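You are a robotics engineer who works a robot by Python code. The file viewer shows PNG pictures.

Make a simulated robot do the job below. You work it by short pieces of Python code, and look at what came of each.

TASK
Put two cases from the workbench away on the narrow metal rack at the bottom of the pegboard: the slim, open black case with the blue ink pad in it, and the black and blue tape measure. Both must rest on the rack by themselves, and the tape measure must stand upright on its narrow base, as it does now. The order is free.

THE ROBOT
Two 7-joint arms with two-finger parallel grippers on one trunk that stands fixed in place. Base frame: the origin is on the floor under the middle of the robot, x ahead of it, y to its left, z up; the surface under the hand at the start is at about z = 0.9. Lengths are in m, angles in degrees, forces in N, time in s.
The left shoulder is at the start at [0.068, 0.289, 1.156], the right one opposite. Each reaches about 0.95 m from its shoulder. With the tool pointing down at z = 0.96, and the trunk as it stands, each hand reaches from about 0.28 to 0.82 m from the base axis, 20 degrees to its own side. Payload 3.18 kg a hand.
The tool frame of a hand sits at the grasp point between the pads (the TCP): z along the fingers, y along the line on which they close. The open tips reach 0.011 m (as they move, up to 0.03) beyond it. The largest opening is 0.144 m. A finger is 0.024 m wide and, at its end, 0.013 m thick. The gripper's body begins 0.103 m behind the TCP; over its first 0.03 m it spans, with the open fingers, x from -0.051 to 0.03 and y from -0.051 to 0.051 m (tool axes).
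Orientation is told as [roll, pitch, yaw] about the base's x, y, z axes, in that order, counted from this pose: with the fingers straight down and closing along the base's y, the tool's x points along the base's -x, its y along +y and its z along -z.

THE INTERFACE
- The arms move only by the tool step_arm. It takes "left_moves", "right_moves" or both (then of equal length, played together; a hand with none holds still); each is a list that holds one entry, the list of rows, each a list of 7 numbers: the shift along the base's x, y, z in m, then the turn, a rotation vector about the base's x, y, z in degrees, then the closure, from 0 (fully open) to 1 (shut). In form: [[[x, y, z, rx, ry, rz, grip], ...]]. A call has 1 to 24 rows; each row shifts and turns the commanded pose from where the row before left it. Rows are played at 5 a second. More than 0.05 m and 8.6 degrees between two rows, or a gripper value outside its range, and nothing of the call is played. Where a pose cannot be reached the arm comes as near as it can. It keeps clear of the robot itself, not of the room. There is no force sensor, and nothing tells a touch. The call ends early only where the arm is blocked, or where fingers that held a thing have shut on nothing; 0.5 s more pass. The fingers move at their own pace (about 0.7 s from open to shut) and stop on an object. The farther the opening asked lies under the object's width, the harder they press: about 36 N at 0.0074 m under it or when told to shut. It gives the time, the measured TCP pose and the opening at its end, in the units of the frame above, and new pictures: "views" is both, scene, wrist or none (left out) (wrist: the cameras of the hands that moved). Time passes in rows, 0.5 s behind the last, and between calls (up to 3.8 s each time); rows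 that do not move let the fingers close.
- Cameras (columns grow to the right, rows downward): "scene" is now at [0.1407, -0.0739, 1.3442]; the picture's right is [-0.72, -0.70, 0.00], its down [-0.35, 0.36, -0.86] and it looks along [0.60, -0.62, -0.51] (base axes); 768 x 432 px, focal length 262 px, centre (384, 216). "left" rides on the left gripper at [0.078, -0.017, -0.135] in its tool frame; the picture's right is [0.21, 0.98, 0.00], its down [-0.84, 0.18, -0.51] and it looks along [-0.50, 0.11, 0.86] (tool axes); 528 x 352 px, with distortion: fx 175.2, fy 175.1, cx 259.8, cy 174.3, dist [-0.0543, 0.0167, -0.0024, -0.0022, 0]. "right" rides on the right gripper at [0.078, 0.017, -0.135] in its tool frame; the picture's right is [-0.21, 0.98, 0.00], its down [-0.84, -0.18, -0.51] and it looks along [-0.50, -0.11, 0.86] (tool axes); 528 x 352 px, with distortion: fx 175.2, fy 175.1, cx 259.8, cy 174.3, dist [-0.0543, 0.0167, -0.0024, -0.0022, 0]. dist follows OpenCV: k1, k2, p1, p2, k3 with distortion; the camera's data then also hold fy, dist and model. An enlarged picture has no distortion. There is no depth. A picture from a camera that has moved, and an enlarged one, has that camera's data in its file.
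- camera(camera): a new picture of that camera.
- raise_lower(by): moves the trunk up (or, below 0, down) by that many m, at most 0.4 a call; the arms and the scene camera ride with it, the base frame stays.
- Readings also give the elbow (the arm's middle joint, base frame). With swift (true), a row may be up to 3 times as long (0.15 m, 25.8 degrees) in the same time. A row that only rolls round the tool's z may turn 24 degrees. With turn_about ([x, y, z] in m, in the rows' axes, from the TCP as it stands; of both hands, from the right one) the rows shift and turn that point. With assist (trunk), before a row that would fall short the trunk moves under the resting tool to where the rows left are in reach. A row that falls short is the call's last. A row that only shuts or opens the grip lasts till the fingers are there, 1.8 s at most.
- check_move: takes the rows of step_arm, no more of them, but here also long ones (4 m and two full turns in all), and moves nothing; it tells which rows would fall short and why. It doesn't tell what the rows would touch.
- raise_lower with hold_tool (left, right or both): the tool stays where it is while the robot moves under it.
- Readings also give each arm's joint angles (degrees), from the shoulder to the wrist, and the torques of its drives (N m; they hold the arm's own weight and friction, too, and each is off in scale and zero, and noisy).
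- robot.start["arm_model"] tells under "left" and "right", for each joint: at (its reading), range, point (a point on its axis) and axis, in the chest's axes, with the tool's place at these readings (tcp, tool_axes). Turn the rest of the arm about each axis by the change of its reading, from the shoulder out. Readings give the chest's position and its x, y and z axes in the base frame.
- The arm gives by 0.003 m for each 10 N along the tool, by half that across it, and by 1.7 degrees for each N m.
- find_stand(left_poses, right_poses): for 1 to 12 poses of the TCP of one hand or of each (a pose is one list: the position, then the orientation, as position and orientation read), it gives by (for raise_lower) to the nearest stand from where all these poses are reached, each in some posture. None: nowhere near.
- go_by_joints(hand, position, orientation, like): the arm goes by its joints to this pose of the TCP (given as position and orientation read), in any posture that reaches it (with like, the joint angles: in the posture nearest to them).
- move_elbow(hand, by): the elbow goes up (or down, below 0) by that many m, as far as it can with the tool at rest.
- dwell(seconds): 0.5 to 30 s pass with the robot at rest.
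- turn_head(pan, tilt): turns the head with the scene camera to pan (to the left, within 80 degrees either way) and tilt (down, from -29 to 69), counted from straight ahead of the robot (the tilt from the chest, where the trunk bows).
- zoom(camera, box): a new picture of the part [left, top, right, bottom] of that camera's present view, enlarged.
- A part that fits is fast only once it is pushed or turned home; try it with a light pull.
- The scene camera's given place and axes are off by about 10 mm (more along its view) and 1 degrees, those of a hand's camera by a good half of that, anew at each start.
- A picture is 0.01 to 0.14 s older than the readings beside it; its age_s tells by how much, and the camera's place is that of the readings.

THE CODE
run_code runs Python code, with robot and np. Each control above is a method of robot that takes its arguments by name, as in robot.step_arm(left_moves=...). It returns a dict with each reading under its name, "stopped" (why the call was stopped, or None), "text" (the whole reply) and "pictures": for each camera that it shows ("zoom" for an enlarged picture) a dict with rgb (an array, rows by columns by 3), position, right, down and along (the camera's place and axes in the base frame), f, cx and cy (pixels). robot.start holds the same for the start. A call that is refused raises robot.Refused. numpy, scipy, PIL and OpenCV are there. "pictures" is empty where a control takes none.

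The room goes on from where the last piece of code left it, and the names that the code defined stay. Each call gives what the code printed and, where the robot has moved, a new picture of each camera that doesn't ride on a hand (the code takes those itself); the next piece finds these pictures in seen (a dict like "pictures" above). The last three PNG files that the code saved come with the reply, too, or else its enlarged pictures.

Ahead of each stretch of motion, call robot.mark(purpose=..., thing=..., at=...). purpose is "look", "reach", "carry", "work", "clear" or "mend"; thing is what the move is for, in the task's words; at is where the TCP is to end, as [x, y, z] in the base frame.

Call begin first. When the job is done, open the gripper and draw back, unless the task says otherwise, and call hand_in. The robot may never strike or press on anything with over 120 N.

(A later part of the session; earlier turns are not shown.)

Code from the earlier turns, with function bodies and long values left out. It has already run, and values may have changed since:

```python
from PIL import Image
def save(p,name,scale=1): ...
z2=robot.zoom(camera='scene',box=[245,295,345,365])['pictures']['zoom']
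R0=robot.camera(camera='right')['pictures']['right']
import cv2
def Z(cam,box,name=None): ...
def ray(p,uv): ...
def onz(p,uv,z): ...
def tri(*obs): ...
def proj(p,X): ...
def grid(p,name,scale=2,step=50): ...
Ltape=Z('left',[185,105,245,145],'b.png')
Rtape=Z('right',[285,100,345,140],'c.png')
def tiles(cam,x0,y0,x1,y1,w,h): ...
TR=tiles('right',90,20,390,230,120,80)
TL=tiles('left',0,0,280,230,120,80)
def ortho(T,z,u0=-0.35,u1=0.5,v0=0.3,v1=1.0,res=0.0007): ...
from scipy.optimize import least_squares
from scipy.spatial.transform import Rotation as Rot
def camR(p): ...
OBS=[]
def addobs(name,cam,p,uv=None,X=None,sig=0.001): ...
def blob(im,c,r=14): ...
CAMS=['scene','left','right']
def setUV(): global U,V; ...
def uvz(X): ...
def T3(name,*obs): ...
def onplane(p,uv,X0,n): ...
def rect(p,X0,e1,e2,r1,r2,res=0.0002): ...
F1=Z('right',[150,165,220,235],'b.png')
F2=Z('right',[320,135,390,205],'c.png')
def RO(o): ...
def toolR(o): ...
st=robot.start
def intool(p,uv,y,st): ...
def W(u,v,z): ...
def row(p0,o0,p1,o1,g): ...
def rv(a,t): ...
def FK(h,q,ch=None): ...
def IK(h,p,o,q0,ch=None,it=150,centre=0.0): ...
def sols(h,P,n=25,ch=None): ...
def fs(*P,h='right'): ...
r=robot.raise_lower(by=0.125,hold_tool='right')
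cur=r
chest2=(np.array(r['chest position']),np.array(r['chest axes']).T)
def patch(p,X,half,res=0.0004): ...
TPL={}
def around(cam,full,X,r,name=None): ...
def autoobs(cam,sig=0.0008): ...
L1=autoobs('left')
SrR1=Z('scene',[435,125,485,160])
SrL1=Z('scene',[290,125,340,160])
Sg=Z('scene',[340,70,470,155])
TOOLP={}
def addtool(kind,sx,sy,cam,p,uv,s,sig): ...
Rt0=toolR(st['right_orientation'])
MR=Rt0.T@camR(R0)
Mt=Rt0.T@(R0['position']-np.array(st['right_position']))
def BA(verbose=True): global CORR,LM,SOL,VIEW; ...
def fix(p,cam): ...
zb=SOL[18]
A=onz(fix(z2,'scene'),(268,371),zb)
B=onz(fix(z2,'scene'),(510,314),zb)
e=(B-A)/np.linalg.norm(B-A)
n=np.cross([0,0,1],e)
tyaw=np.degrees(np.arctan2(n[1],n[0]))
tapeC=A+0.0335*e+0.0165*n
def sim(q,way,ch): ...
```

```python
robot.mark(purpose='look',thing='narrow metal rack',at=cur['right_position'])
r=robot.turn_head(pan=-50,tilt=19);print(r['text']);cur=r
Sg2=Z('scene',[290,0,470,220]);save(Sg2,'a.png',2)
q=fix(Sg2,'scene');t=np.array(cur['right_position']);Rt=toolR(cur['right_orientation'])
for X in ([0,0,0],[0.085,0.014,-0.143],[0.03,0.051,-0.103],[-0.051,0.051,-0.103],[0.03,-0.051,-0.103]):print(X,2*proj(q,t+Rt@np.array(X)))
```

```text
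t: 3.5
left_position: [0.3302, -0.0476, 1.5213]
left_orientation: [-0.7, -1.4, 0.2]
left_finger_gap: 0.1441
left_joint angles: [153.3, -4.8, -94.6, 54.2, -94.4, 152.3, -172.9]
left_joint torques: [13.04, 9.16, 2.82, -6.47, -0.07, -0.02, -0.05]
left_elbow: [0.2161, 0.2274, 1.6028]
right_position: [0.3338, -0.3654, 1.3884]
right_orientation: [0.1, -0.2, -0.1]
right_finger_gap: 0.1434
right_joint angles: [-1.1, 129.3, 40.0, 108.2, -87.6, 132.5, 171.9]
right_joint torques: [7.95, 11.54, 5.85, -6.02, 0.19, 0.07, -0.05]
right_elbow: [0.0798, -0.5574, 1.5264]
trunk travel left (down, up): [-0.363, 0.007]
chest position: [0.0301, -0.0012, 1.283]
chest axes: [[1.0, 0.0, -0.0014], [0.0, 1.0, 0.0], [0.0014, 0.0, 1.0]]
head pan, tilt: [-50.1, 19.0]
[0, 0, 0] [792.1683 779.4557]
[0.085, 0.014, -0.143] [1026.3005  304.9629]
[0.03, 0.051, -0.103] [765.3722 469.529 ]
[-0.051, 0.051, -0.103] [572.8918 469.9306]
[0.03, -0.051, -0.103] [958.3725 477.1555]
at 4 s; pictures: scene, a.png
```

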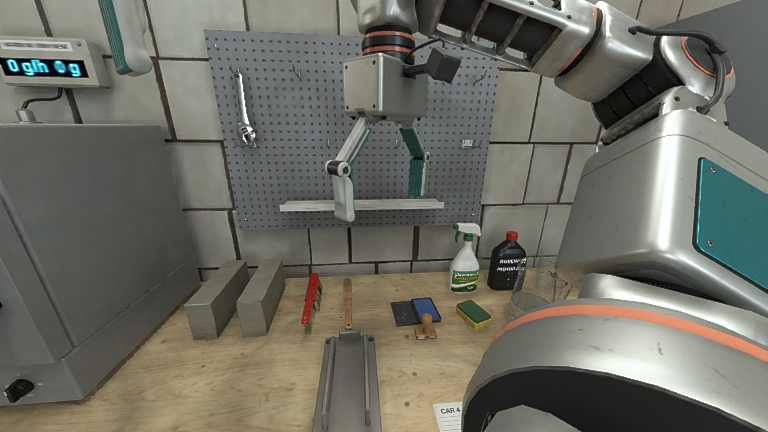

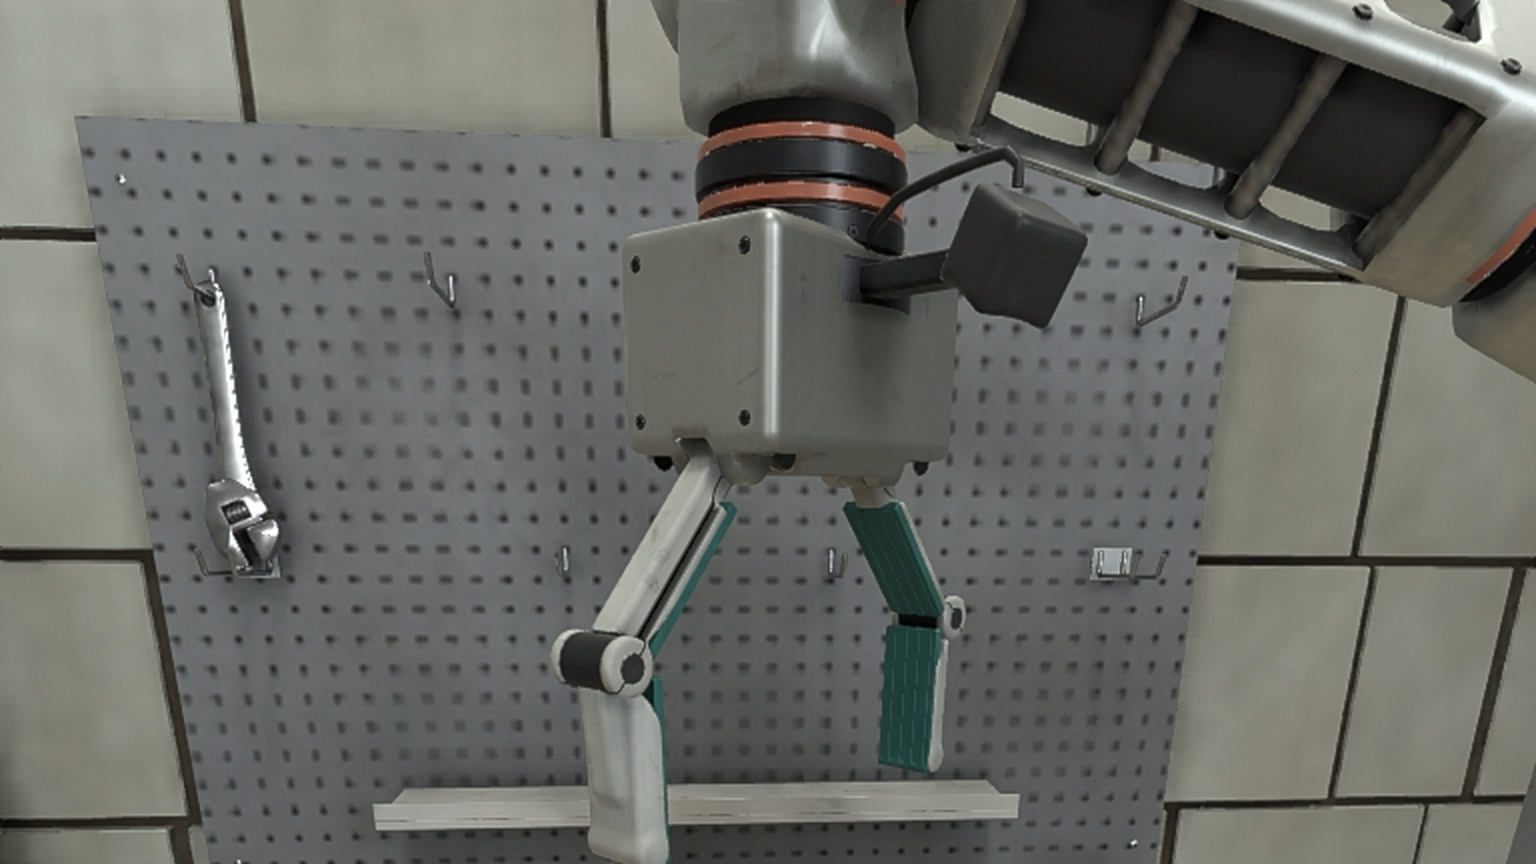

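```python
S2=autoobs('scene')
ot=[0,42,tyaw+180];orr=[0,42,135.1]
pre=tapeC+[0,0,.16]-0.02*n
def wayrows(way,g):return [row(*way[i],*way[i+1],g) for i in range(len(way)-1)]
way=[(np.array(cur['right_position']),cur['right_orientation']),(pre,ot),(tapeC+[0,0,.035],ot)]
print(robot.check_move(right_moves=[wayrows(way,0.2)])['text'])
way2=[(pre,ot),(pre,ot),(tapeC+[0,0,.035],ot),(tapeC+[0,0,.12]+0.02*n,ot),(W(-0.08,0.75,1.22),orr),(W(-0.02,0.92,1.31),orr),(W(-0.02,1.0,1.30),orr),(W(-0.02,1.0,1.26),orr),(W(0.0,0.86,1.31),orr),(W(0.185,0.8,1.1),[0,38,138]),(W(0.185,0.82,0.94),[0,38,138]),(W(0.17,0.85,1.3),[0,38,135]),(W(0.17,0.99,1.275),[0,30,135])]
sim(np.array([126,10,-125,137,-136,96,130.]),way2,chest2)
qg,er,pts=IK('right',pre,ot,[122,14,-122,137,-136,96,130.],chest2);print(qg,er,pts[3])
q0=np.array(cur['right_joint angles'])
for s in np.linspace(0,1,9):
    x,R,pts,_=FK('right',q0*(1-s)+qg*s,chest2);print(round(s,2),uvz(x),R[:,2],'elbow',uvz(pts[3]),'wrist',uvz(pts[5]))
print(fs(list(pre)+ot),fs(list(tapeC+[0,0,.035])+ot))
```

```text
scene [('b0', 0.99, 0.6, -0.8), ('b1', 0.99, 0.4, -0.4), ('b10', 0.82, 0.7, -0.5), ('b12', 0.94, 0.4, -0.7), ('b2', 1.0, 0.3, -0.6), ('b3', 1.0, 0.4, -0.4), ('b7', 0.99, 0.6, -0.8), ('b8', 1.0, 0.7, -0.8), ('b9', 0.99, 0.7, -0.4)]
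right hand would fall short: row 1, 2 (row 1: joint 1, 2 at its end (1 is at the shoulder); short by 0.139 m and 55.0 degrees; another posture of the arm reaches the last pose; with assist the robot looks for a place from which the rows are in reach)
   [ 124.   10. -125.  137. -138.  102.  122.] 0.0 [ 0.3598 -0.329   1.4728]
   [ 107.    6. -136.  130. -156.  102.  129.] 0.0 [ 0.4052 -0.3091  1.367 ]
   [ 117.   15. -129.  133. -148.  103.  118.] 0.0 [ 0.3789 -0.3589  1.4267]
   [ 141.   54. -134.  113. -137.  100.   66.] 0.0 [ 0.2133 -0.5708  1.4499]
   [ 133.   57. -121.   77. -135.   96.   32.] 0.0 [ 0.2236 -0.5799  1.4218]
   [ 120.   50. -112.   53. -132.   88.   21.] 0.0 [ 0.2772 -0.5498  1.4026]
   [ 117.   53. -109.   58. -134.   85.   26.] 0.0 [ 0.2722 -0.5626  1.3818]
   [ 132.   65. -111.   93. -147.  110.   30.] 0.0 [ 0.1914 -0.6079  1.3941]
   [ 109.  105. -103.  120. -151.   91.   32.] 0.0 [-0.009  -0.6493  1.2556]
   [  83.   98. -108.  111. -156.   60.   63.] 0.0 [ 0.031  -0.6546  1.2761]
   [  91.   86.  -56.   99. -162.  127.    1.] 0.0 [ 0.1008 -0.6511  1.3018]
   [ 105.   66.  -71.   51. -156.  112.  -13.] 0.0 [ 0.2175 -0.6098  1.338 ]
[ 126.1449    8.9965 -125.848   137.3086 -135.7288   99.103   124.3806] 4.177877242550433e-05 [ 0.3547 -0.3216  1.4823]
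0.0 [0.0233 0.4954 1.3883] [ 0.0034  0.0012 -1.    ] elbow [0.3398 0.4505 1.5286] wrist [0.0241 0.495  1.6394]
0.12 [0.0807 0.5566 1.3302] [ 0.0725  0.1431 -0.9871] elbow [0.4102 0.463  1.4443] wrist [0.119 0.569 1.578]
0.25 [0.0774 0.5799 1.2474] [ 0.0884  0.285  -0.9545] elbow [0.4261 0.4922 1.3485] wrist [0.1437 0.6146 1.487 ]
0.38 [0.0131 0.5649 1.176 ] [ 0.0579  0.3796 -0.9234] elbow [0.3864 0.534  1.2707] wrist [0.0909 0.6219 1.4079]
0.5 [-0.0773  0.5137  1.1343] [ 0.0147  0.3844 -0.9231] elbow [0.3043 0.5763 1.2342] wrist [-0.0063  0.5792  1.3661]
0.62 [-0.1526  0.4417  1.1122] [ 0.0197  0.2848 -0.9585] elbow [0.2018 0.6024 1.249 ] wrist [-0.0985  0.4886  1.3529]
0.75 [-0.1912  0.3818  1.0897] [ 0.1246  0.1009 -0.9871] elbow [0.1025 0.5983 1.3086] wrist [-0.1511  0.3775  1.3375]
0.88 [-0.1966  0.371   1.0645] [ 0.3308 -0.1234 -0.9356] elbow [0.0248 0.5564 1.3943] wrist [-0.1598  0.2903  1.2994]
1.0 [-0.1835  0.4261  1.0644] [ 0.5762 -0.3401 -0.7432] elbow [-0.0227  0.4783  1.4823] wrist [-0.1418  0.2633  1.251 ]
0.0 0.0
at 4 s; pictures: scene, 165_zoom.png, 166_zoom.png, 167_zoom.png
```

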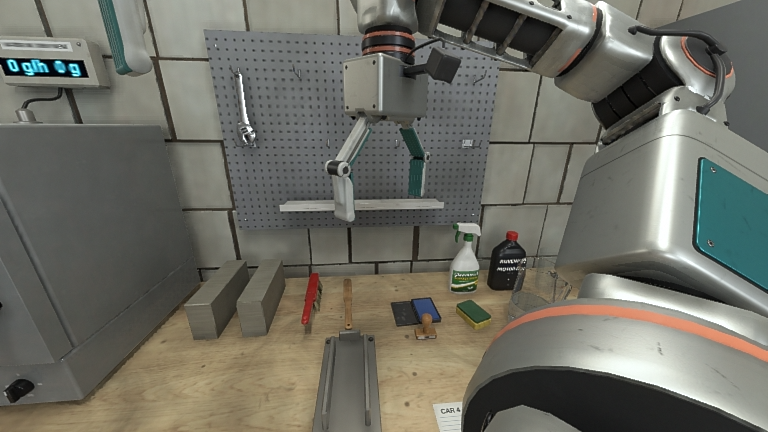

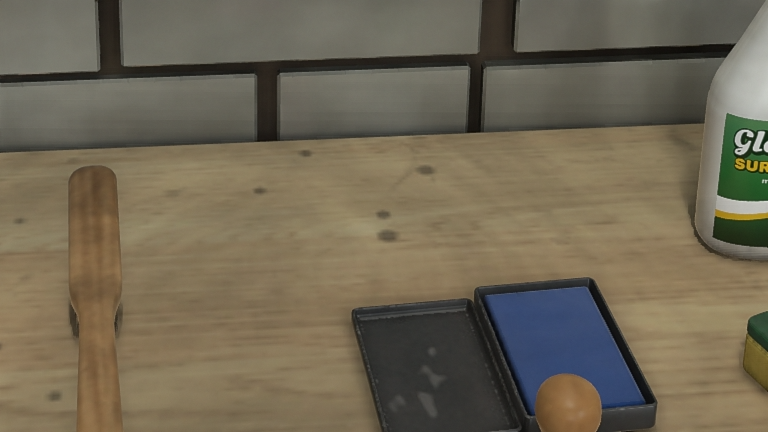

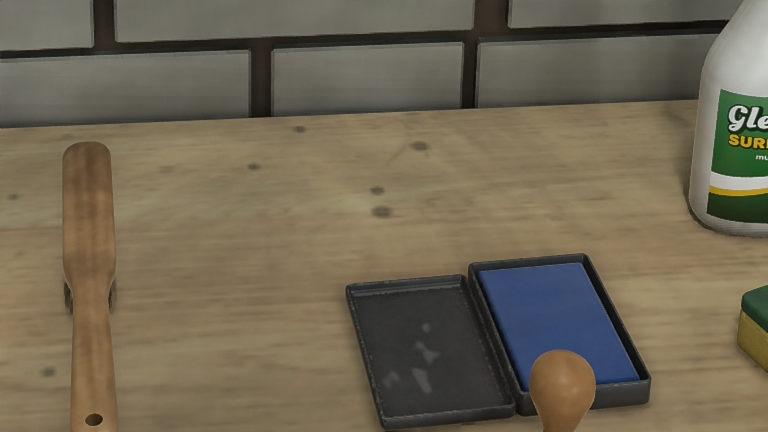

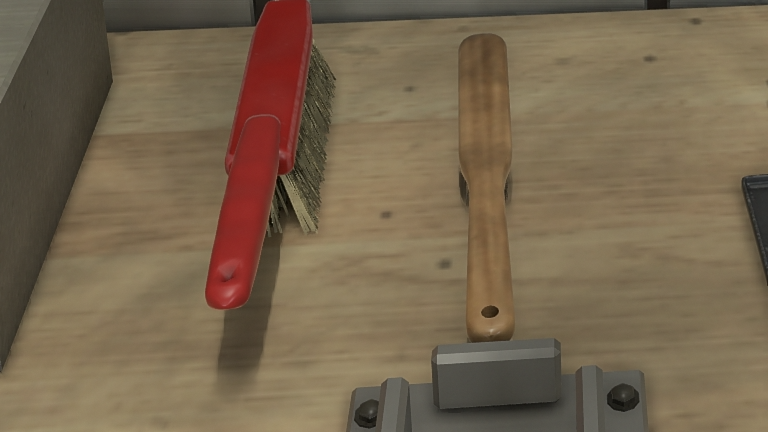

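```python
ot=[0,39,float(tyaw+180)];orr=[0,39,135.1]
pre=tapeC+[0,0,.14]-0.02*n
qg,er,pts=IK('right',pre,ot,[124,10,-127,137,-136,96,125.],chest2);print(qg)
robot.mark(purpose='reach',thing='black and blue tape measure',at=[float(x) for x in tapeC+[0,0,.035]])
r=robot.go_by_joints(hand='right',position=[float(x) for x in pre],orientation=ot,like=[float(x) for x in qg]);print(r['text']);cur=r
R2=autoobs('right');save(R2,'a.png',2)
Rt2=around('right',R2,tapeC+[0,0,.03],0.06);save(Rt2,'b.png',2)
BA()
```

```text
[ 123.9031   10.0169 -127.2242  136.452  -135.9353   96.0765  124.9949]
Traceback (most recent call last):
  File "code19", line 6, in <module>
    r=robot.go_by_joints(hand='right',position=[float(x) for x in pre],orientation=ot,like=[float(x) for x in qg]);print(r['text']);cur=r
Refused: it found no way there; nothing moved
at 4 s; pictures: scene
```

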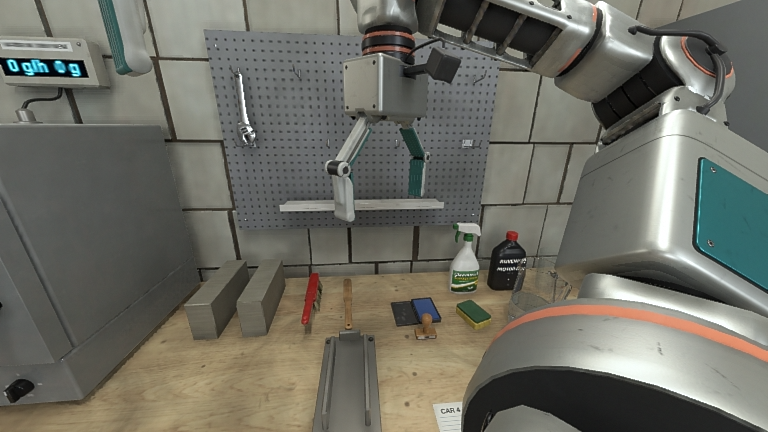

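```python
cands=[(tapeC+[0,0,.14],30),(tapeC+[0,0,.15]+0.02*e,20),(tapeC+[0,0,.17]+0.04*e+0.02*n,15),(tapeC+[0,0,.19]+0.08*e+0.03*n,10)]
for p_,pt in cands:
    o_=[0,pt,float(tyaw+180)]
    qg,er,pts=IK('right',p_,o_,[120,20,-122,130,-136,100,110.],chest2);print(pt,qg.round(0),er,pts[3])
    try:
        r=robot.go_by_joints(hand='right',position=[float(x) for x in p_],orientation=o_,like=[float(x) for x in qg]);print(r['text']);cur=r;break
    except robot.Refused as ex:print(ex)
```

```text
30 [ 118.   23. -121.  133. -135.   97.  109.] 5.050934689039345e-06 [ 0.3629 -0.4096  1.429 ]
it found no way there; nothing moved
20 [ 118.   33. -118.  132. -125.   93.   99.] 3.712808668087367e-07 [ 0.3397 -0.465   1.4205]
it found no way there; nothing moved
15 [ 121.   40. -118.  130. -117.   91.   89.] 3.814550164319615e-05 [ 0.3115 -0.5036  1.4225]
it found no way there; nothing moved
10 [ 125.   49. -120.  130. -111.   92.   78.] 1.7136656093332597e-06 [ 0.2708 -0.5462  1.421 ]
t: 8.9
left_position: [0.3299, -0.0475, 1.5216]
left_orientation: [-0.7, -1.3, 0.2]
left_finger_gap: 0.1441
left_joint angles: [153.3, -4.8, -94.7, 54.2, -94.3, 152.4, -172.9]
left_joint torques: [12.35, 9.93, 3.09, -6.19, -0.01, -0.12, -0.01]
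left_elbow: [0.214, 0.2284, 1.605]
right_position: [0.433, -0.2647, 1.0944]
right_orientation: [-0.2, 10.0, 149.1]
right_finger_gap: 0.144
right_joint angles: [123.8, 49.7, -117.6, 130.0, -112.1, 94.1, 77.8]
right_joint torques: [16.37, -3.57, 7.8, -2.01, -0.17, 0.08, -0.02]
right_elbow: [0.2716, -0.5473, 1.4154]
trunk travel left (down, up): [-0.363, 0.007]
chest position: [0.0301, -0.0012, 1.2833]
chest axes: [[1.0, 0.0, -0.0014], [0.0, 1.0, 0.0], [0.0014, 0.0, 1.0]]
head pan, tilt: [-50.1, 19.0]
at 9 s; pictures: scene
```

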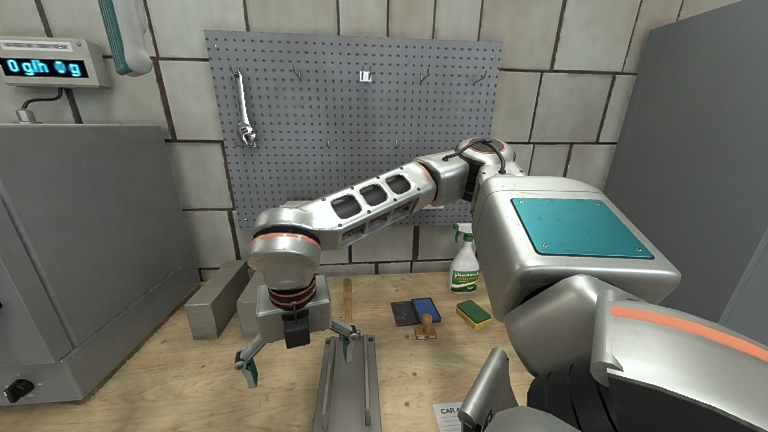

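```python
R2=autoobs('right');save(R2,'a.png',2)
Rt2=around('right',R2,tapeC+[0,0,.03],0.06);save(Rt2,'b.png',2)
BA()
Sg3=Z('scene',[225,270,375,395]);save(Sg3,'c.png',2);cur3=cur
for pt in (39,35,30):
    ot=[0,pt,float(tyaw+180)];orr=[0,pt,135.1]
    way=[(np.array(cur['right_position']),cur['right_orientation']),(tapeC+[0,0,.11]-0.01*n,ot),(tapeC+[0,0,.035],ot),(tapeC+[0,0,.12]+0.02*n,ot),(W(-0.08,0.75,1.22),orr),(W(-0.02,0.92,1.31),orr),(W(-0.02,1.0,1.30),orr),(W(-0.02,1.0,1.26),orr)]
    print(pt,robot.check_move(right_moves=[wayrows(way,0.2)])['text'])
```

```text
right [('b1', 0.97, 1.9, 6.0), ('b2', 1.0, 2.3, 5.5), ('b3', 0.99, 2.5, 4.9), ('b5', 0.96, 2.7, 3.3), ('b6', 0.97, 0.2, 1.7)]
scene [0.0033 0.0066 0.0022] [-0.0487  0.4818 -0.4803] sd [0.0007 0.0011 0.0012]
left [ 0.0059  0.0009 -0.0074] [-0.0254  0.092  -0.2798] sd [0.0012 0.0015 0.0014]
right [-0.0053 -0.0023 -0.0132] [-0.5262  0.1197  0.411 ] sd [0.0006 0.0008 0.0012]
zb,cx,cy,cz,an,len,depth,lip,th [ 0.9005  0.6842 -0.6832  1.2289 -0.7835  0.5394  0.0961  0.0141  0.0077] -44.891403384529035
sd [0.0018 0.0015 0.0018 0.0014 0.0026 0.0017 0.0008 0.0003 0.0003]
tool [ 0.0122  0.0728  0.0097  0.013   0.0872 -0.0511] rack [0.2708 0.9669 1.2289] [-0.2686  1.063   1.2289]
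rms 0.374084158550437 [] view noise [0.0004 0.0001 0.0002 0.0004 0.0007 0.0011]
39 every row is in reach
35 every row is in reach
30 every row is in reach
at 9 s; pictures: scene, a.png, b.png, c.png
```

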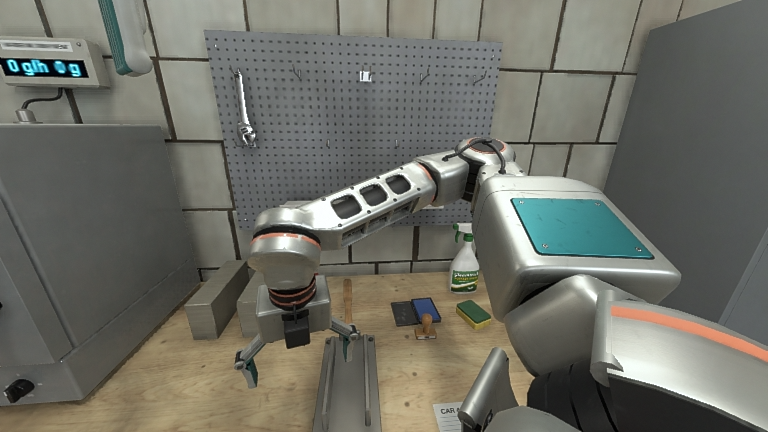

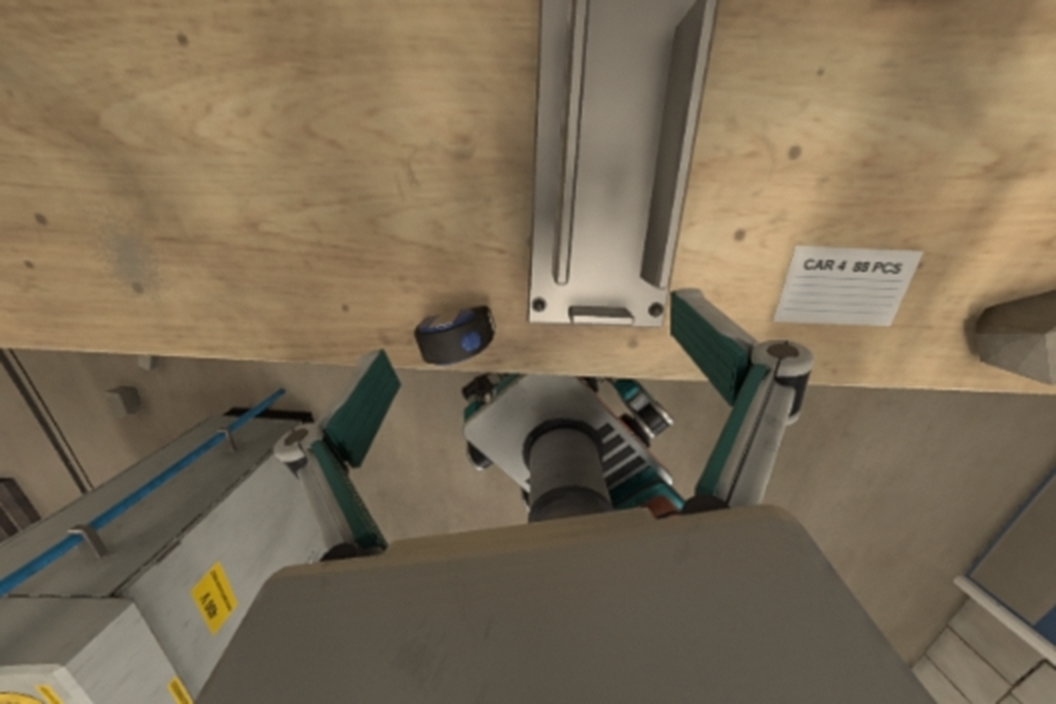

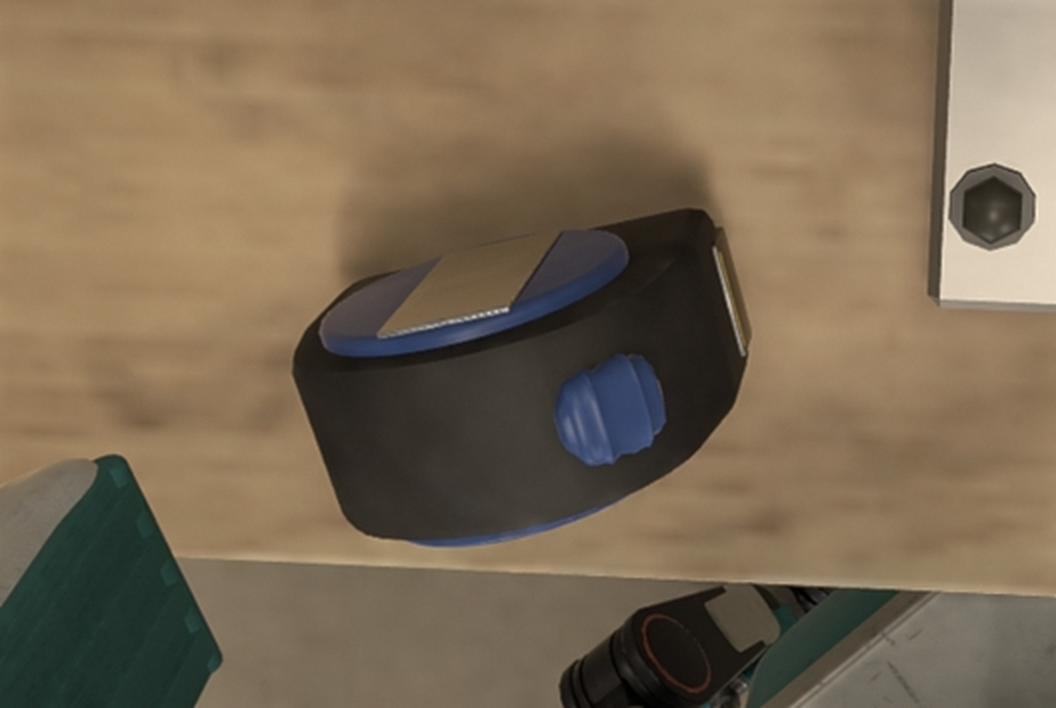

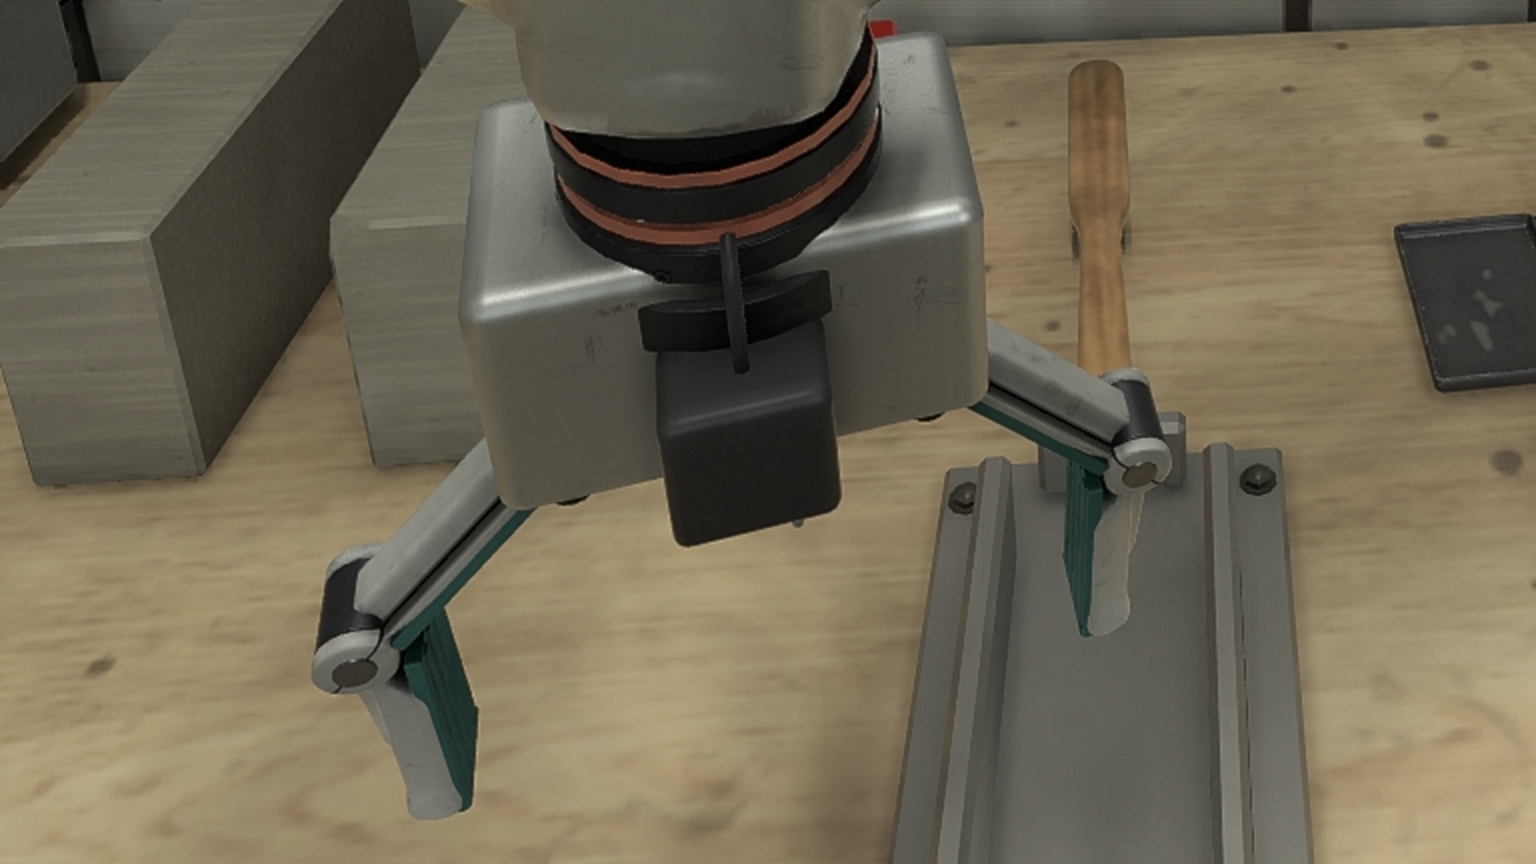

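```python
for kind,sx,sy,uv in (('kn',-1,-1,(353,673)),('kn',-1,1,(1139,473)),('tip',-1,-1,(470,806)),('tip',-1,1,(1082,633))):addtool(kind,sx,sy,'scene',Sg3,np.array(uv)/2,cur3,0.003 if kind=='tip' else 0.002)
BA();zb=SOL[18]
A=onz(fix(z2,'scene'),(268,371),zb);B=onz(fix(z2,'scene'),(510,314),zb);e=(B-A)/np.linalg.norm(B-A);n=np.cross([0,0,1],e);tyaw=np.degrees(np.arctan2(n[1],n[0]));print(A,tyaw)
T3('button',(Rtape,'right',(275,207)),(z2,'scene',(441,138)),(Ltape,'left',(198,159)),(Rt2,'right',(305,205)))
i1=rect(fix(z2,'scene'),A,e,[0,0,1],(-.02,.1),(-.01,.1));i2=rect(fix(Rt2,'right'),A+[0,0,.0],e,n,(-.02,.1),(-.03,.08));i3=rect(fix(Rt2,'right'),A+[0,0,.033],e,n,(-.02,.1),(-.03,.08))
Image.fromarray(np.hstack([i1[:549],i2[:549],i3[:549]])).save('a.png')
```

```text
scene [0.0034 0.0064 0.0026] [-0.0584  0.5022 -0.475 ] sd [0.0007 0.0011 0.0011]
left [ 0.0055  0.0008 -0.0072] [-0.0229  0.0919 -0.2723] sd [0.0011 0.0015 0.0014]
right [-0.0052 -0.0024 -0.013 ] [-0.5222  0.1169  0.4163] sd [0.0006 0.0008 0.0012]
zb,cx,cy,cz,an,len,depth,lip,th [ 0.9007  0.684  -0.6832  1.2288 -0.7835  0.5391  0.0961  0.0141  0.0077] -44.893141086527464
sd [0.0017 0.0015 0.0018 0.0014 0.0026 0.0016 0.0008 0.0003 0.0003]
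tool [ 0.0122  0.0727  0.0097  0.0131  0.087  -0.051 ] rack [0.2707 0.9668 1.2288] [-0.2683  1.0628  1.2288]
rms 0.3760526533499738 [] view noise [0.0004 0.0001 0.0003 0.0004 0.0009 0.0011]
[ 0.4518 -0.1412  0.9007] -30.50865067228444
button [ 0.4353 -0.1959  0.9626] uvz [-0.1685  0.4466  0.9626] [0.0007, 0.0006, 0.0004, 0.0003]
at 9 s; pictures: a.png
```

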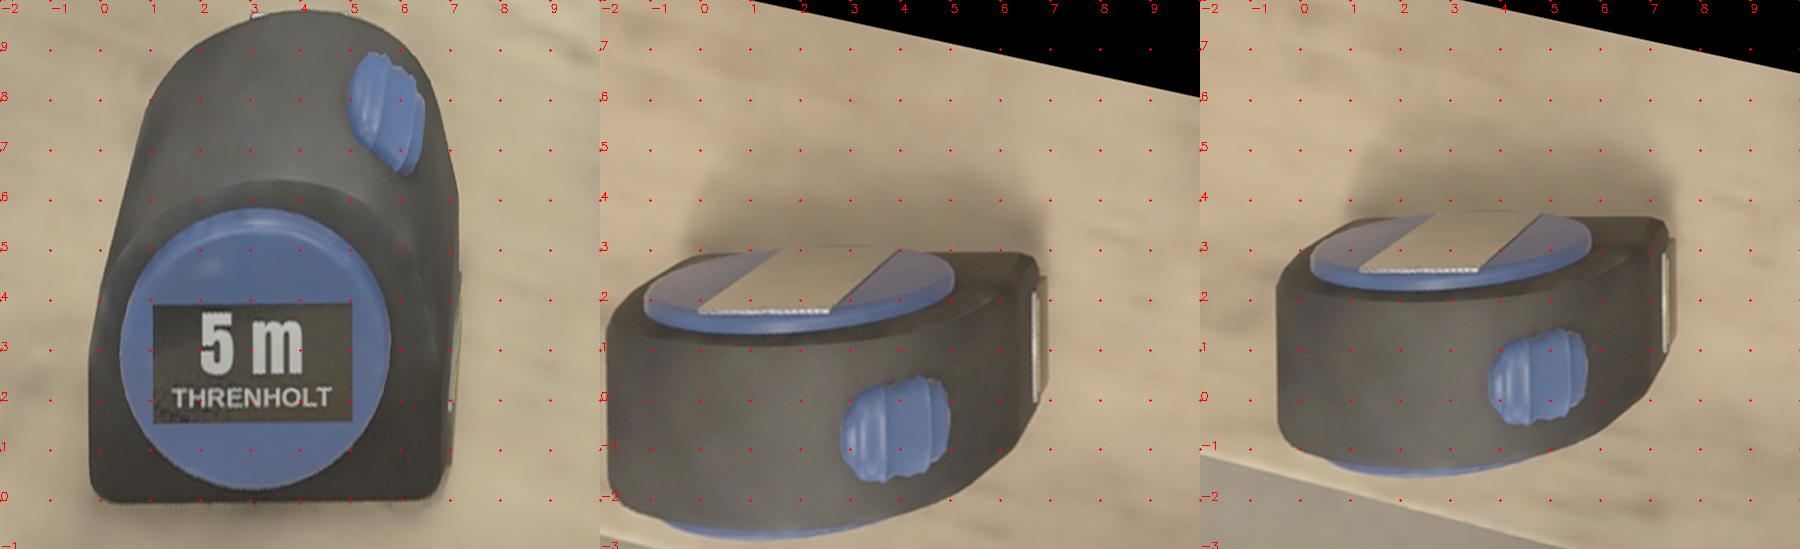

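```python
from scipy.interpolate import PchipInterpolator
def path(p0,o0,g0,pts,step=0.03,rstep=6.,nmin=3):
    # pts: (position, orientation, grip); smooth curve with eased start and end
    P=np.array([p0]+[p[0] for p in pts],float);Rv=np.array([np.zeros(3)]+[(RO(p[1])*RO(o0).inv()).as_rotvec(degrees=True) for p in pts]);G=np.array([g0]+[p[2] for p in pts],float)
    d=np.maximum(np.maximum(np.linalg.norm(np.diff(P,axis=0),axis=1)/step,np.linalg.norm(np.diff(Rv,axis=0),axis=1)/rstep),1e-3);s=np.r_[0,np.cumsum(d)]
    N=min(24,max(nmin,int(np.ceil(s[-1]))+2));w=np.ones(N);w[0]=w[-1]=0.35
    if N>4:w[1]=w[-2]=0.7
    ss=np.r_[0,np.cumsum(w)]/w.sum()*s[-1];Y=PchipInterpolator(s,np.c_[P,Rv,G])(ss);rows=[]
    for a,b in zip(Y[:-1],Y[1:]):
        dr=(Rot.from_rotvec(b[3:6],degrees=True)*Rot.from_rotvec(a[3:6],degrees=True).inv()).as_rotvec(degrees=True)
        rows.append([float(x) for x in np.r_[b[:3]-a[:3],dr,np.clip(b[6],0,1)]])
    return rows
CMD=[np.array(cur['right_position']),list(cur['right_orientation']),0.0]
def show(r):print({k[6:]:r[k] for k in r if k.startswith('right_')},'uvz',uvz(np.array(r['right_position'])),'stopped:',r['stopped'],'t',r['t'])
def go(pts,**k):
    global cur,CMD
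    rows=path(*CMD,pts,**k);c=robot.check_move(right_moves=[rows])['text']
    if 'every row' not in c:print('NOT PLAYED:',c);return False
    cur=robot.step_arm(right_moves=[rows]);CMD=[np.array(pts[-1][0],float),list(pts[-1][1]),pts[-1][2]];show(cur)
    print(len(rows),'rows; error',np.array(cur['right_position'])-CMD[0],(RO(cur['right_orientation'])*RO(CMD[1]).inv()).as_rotvec(degrees=True));return cur['stopped'] is None
tapeC=A+0.0335*e+0.015*n;ot=[0,38,float(tyaw+180)]
gT=tapeC-0.005*n+[0,0,0.038]
robot.mark(purpose='reach',thing='black and blue tape measure',at=[float(x) for x in gT])
go([(gT+[0,0,0.075]-0.005*n,[0,35,ot[2]],0.28),(gT,ot,0.28)],step=0.022,rstep=5)
R3=robot.camera(camera='right')['pictures']['right'];save(R3,'a.png',2);cur4=cur
Rt3=Z('right',[175,110,355,230]);save(Rt3,'b.png',2)
```

```text
{'position': [0.4443, -0.1753, 0.9387], 'orientation': [0.5, 38.0, 149.9], 'finger_gap': 0.1037, 'joint angles': [105.1, 11.0, -132.2, 129.6, -154.9, 102.2, 124.0], 'joint torques': [18.55, 2.03, 6.06, 1.49, -0.25, 0.36, 0.02], 'elbow': [0.4069, -0.3339, 1.3552]} uvz [-0.1894  0.4385  0.9387] stopped: None t 11.6
11 rows; error [ 0.0009 -0.0002  0.    ] [-0.3402  0.1988  0.1008]
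at 12 s; pictures: scene, a.png, b.png
```

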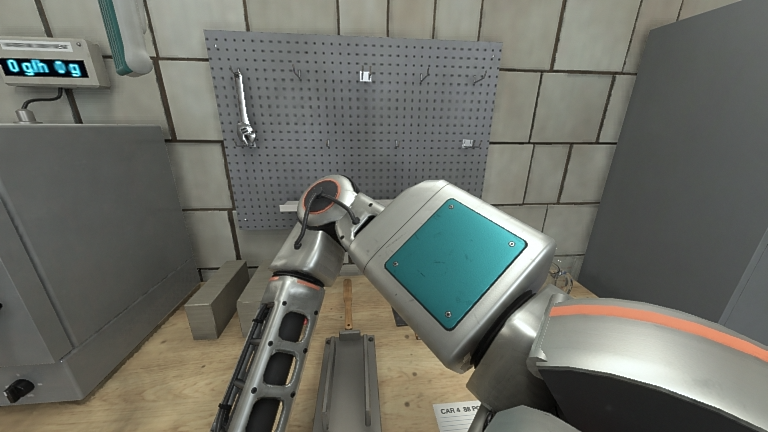

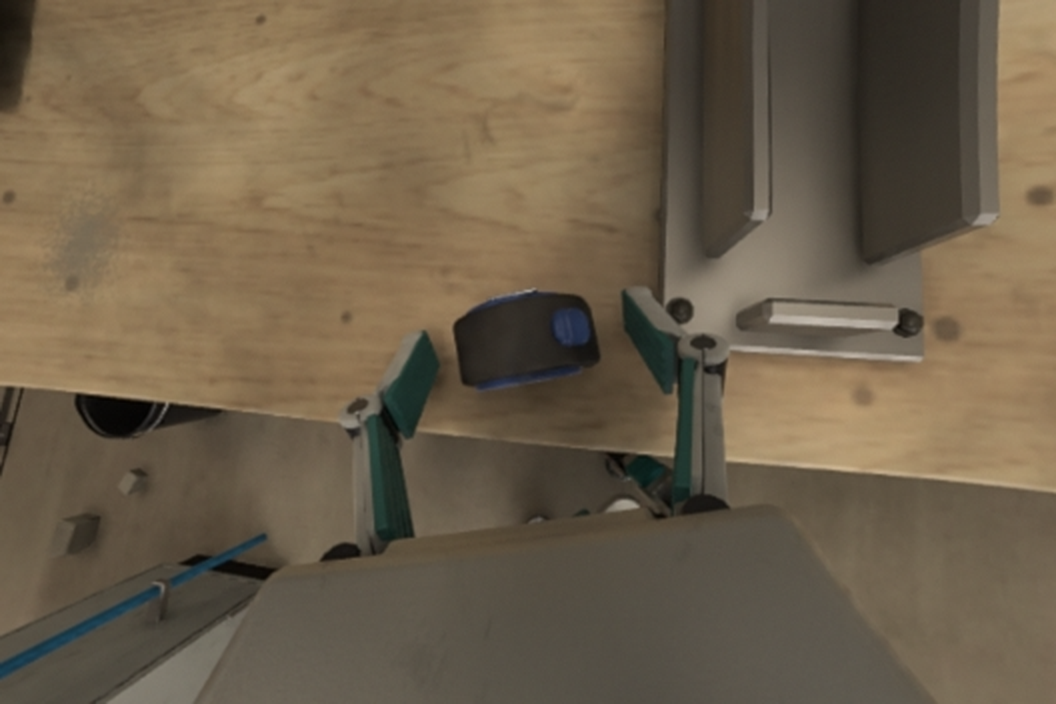

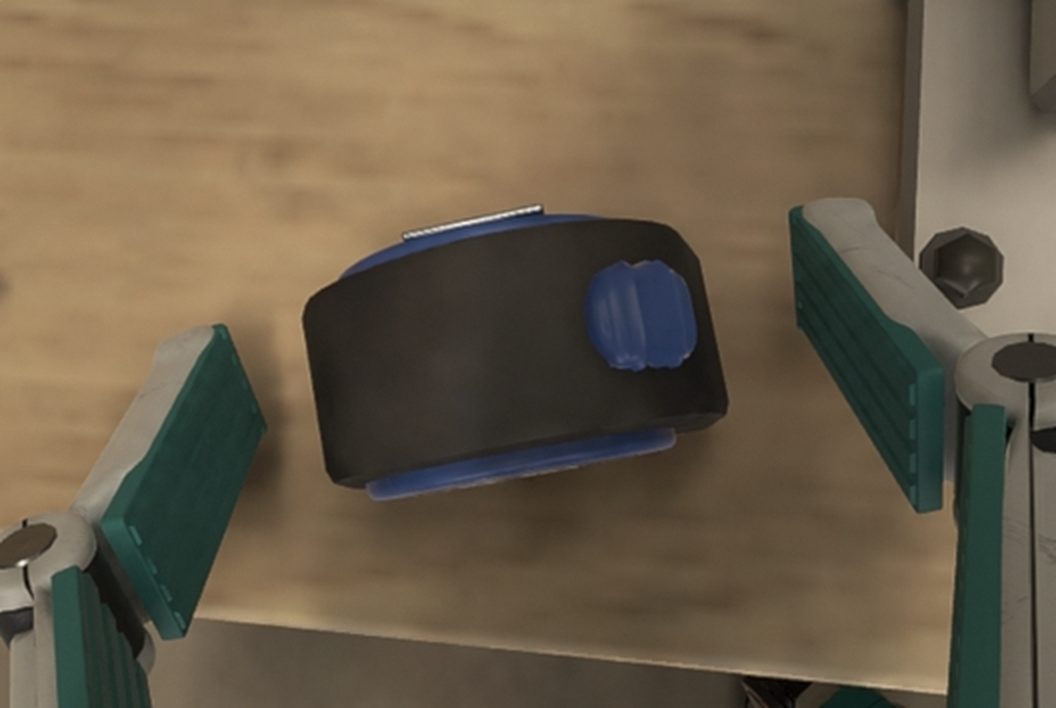

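```python
R3=autoobs('right',sig=0.0012)
def grip(gs):
    global cur
    cur=robot.step_arm(right_moves=[[[0,0,0,0,0,0,g] for g in gs]]);CMD[2]=gs[-1];show(cur)
grip([0.46,1.0]);cur5=cur
Rt4=Z('right',[175,110,355,230]);save(Rt4,'b.png',2)
BA()
```

```text
right [('b4', 0.85, -0.9, -0.6), ('b5', 0.95, 0.2, 0.3), ('b6', 0.95, 0.7, 1.1)]
{'position': [0.4438, -0.1748, 0.9387], 'orientation': [0.5, 38.0, 149.8], 'finger_gap': 0.0722, 'joint angles': [105.0, 11.0, -132.2, 129.6, -155.0, 102.2, 124.1], 'joint torques': [18.67, 1.8, 6.44, 1.07, -0.16, 0.43, -0.06], 'elbow': [0.4051, -0.3333, 1.3534]} uvz [-0.1894  0.4378  0.9387] stopped: None t 13.0
scene [0.0034 0.0063 0.0028] [-0.0731  0.5022 -0.471 ] sd [0.0007 0.001  0.001 ]
left [ 0.0053  0.0009 -0.007 ] [-0.0106  0.1059 -0.2562] sd [0.001  0.0014 0.0013]
right [-0.0048 -0.0024 -0.0126] [-0.5207  0.0971  0.4212] sd [0.0007 0.0007 0.001 ]
zb,cx,cy,cz,an,len,depth,lip,th [ 0.9009  0.6836 -0.6827  1.2288 -0.7838  0.5385  0.0959  0.0141  0.0077] -44.9068180082774
sd [0.0012 0.0013 0.0015 0.0012 0.0025 0.0012 0.0008 0.0003 0.0003]
tool [ 0.0122  0.0726  0.0097  0.013   0.0869 -0.0508] rack [0.2701 0.9661 1.2288] [-0.2684  1.062   1.2288]
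rms 0.43363836452674454 [] view noise [0.0008 0.0001 0.0006 0.0003 0.0009 0.0011]
at 13 s; pictures: scene, b.png
```

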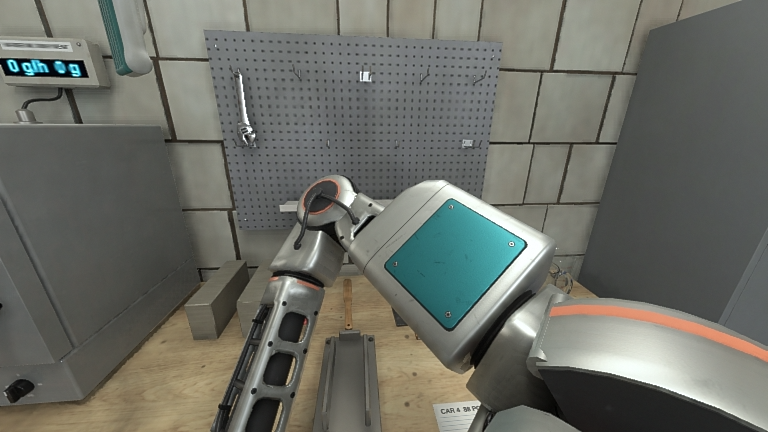

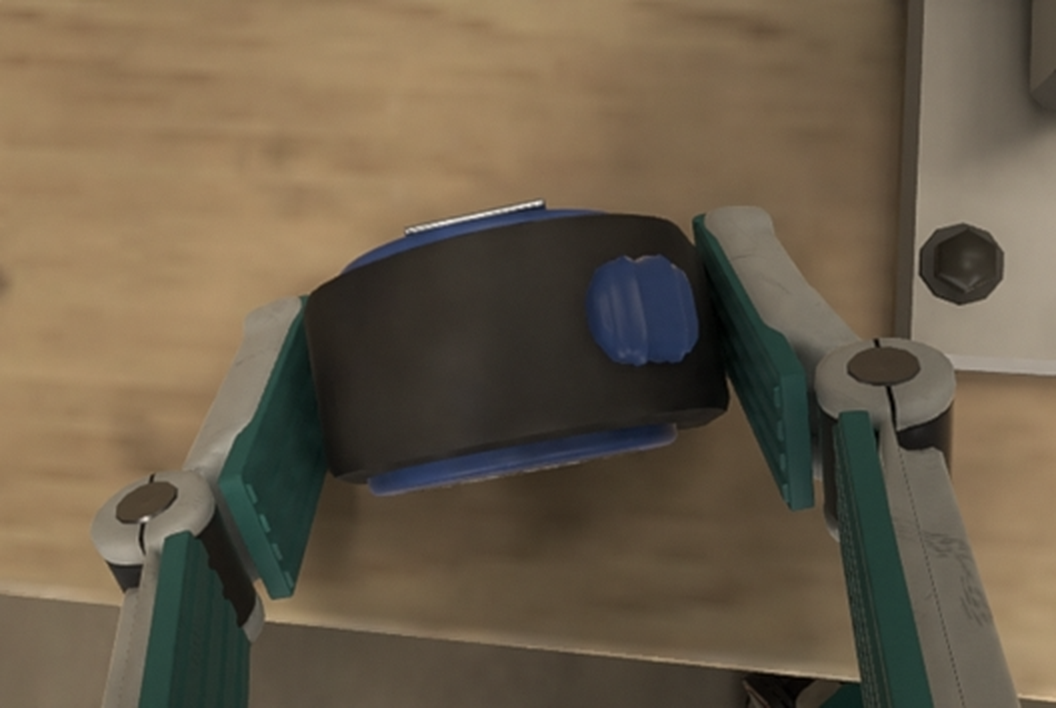

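```python
ryaw=float(np.degrees(SOL[22]));orr=[0,38,ryaw+180-0.3]
dzT=cur5['right_position'][2]-SOL[18]
pT=W(-0.03,1.009,SOL[21]+dzT)
robot.mark(purpose='carry',thing='black and blue tape measure',at=[float(x) for x in pT])
go([(gT+[0,0,0.07]+0.005*n,ot,1.),(W(-0.13,0.6,1.16),[0,38,143],1.),(W(-0.05,0.87,1.305),orr,1.),(pT+[0,0,0.038],orr,1.)],step=0.042)
R4=robot.camera(camera='right')['pictures']['right'];save(R4,'a.png',2);cur6=cur
Rt5=Z('right',[175,110,355,230]);save(Rt5,'b.png',2)
S3=robot.camera(camera='scene')['pictures']['scene'];Sg4=around('scene',S3,np.array(cur['right_position'])+[0,0,0.01],0.11);save(Sg4,'c.png',2)
```

```text
{'position': [0.7372, -0.6917, 1.304], 'orientation': [0.7, 37.8, 135.4], 'finger_gap': 0.0722, 'joint angles': [120.2, 40.6, -119.8, 35.7, -117.4, 86.2, 12.2], 'joint torques': [26.32, -6.67, 5.51, -2.5, -0.71, -1.18, -0.03], 'elbow': [0.3119, -0.5065, 1.4148]} uvz [-0.0305  1.0104  1.304 ] stopped: None t 17.6
20 rows; error [ 0.0014 -0.0006 -0.0006] [-0.2501  0.5316  0.1768]
at 18 s; pictures: scene, a.png, b.png, c.png
```

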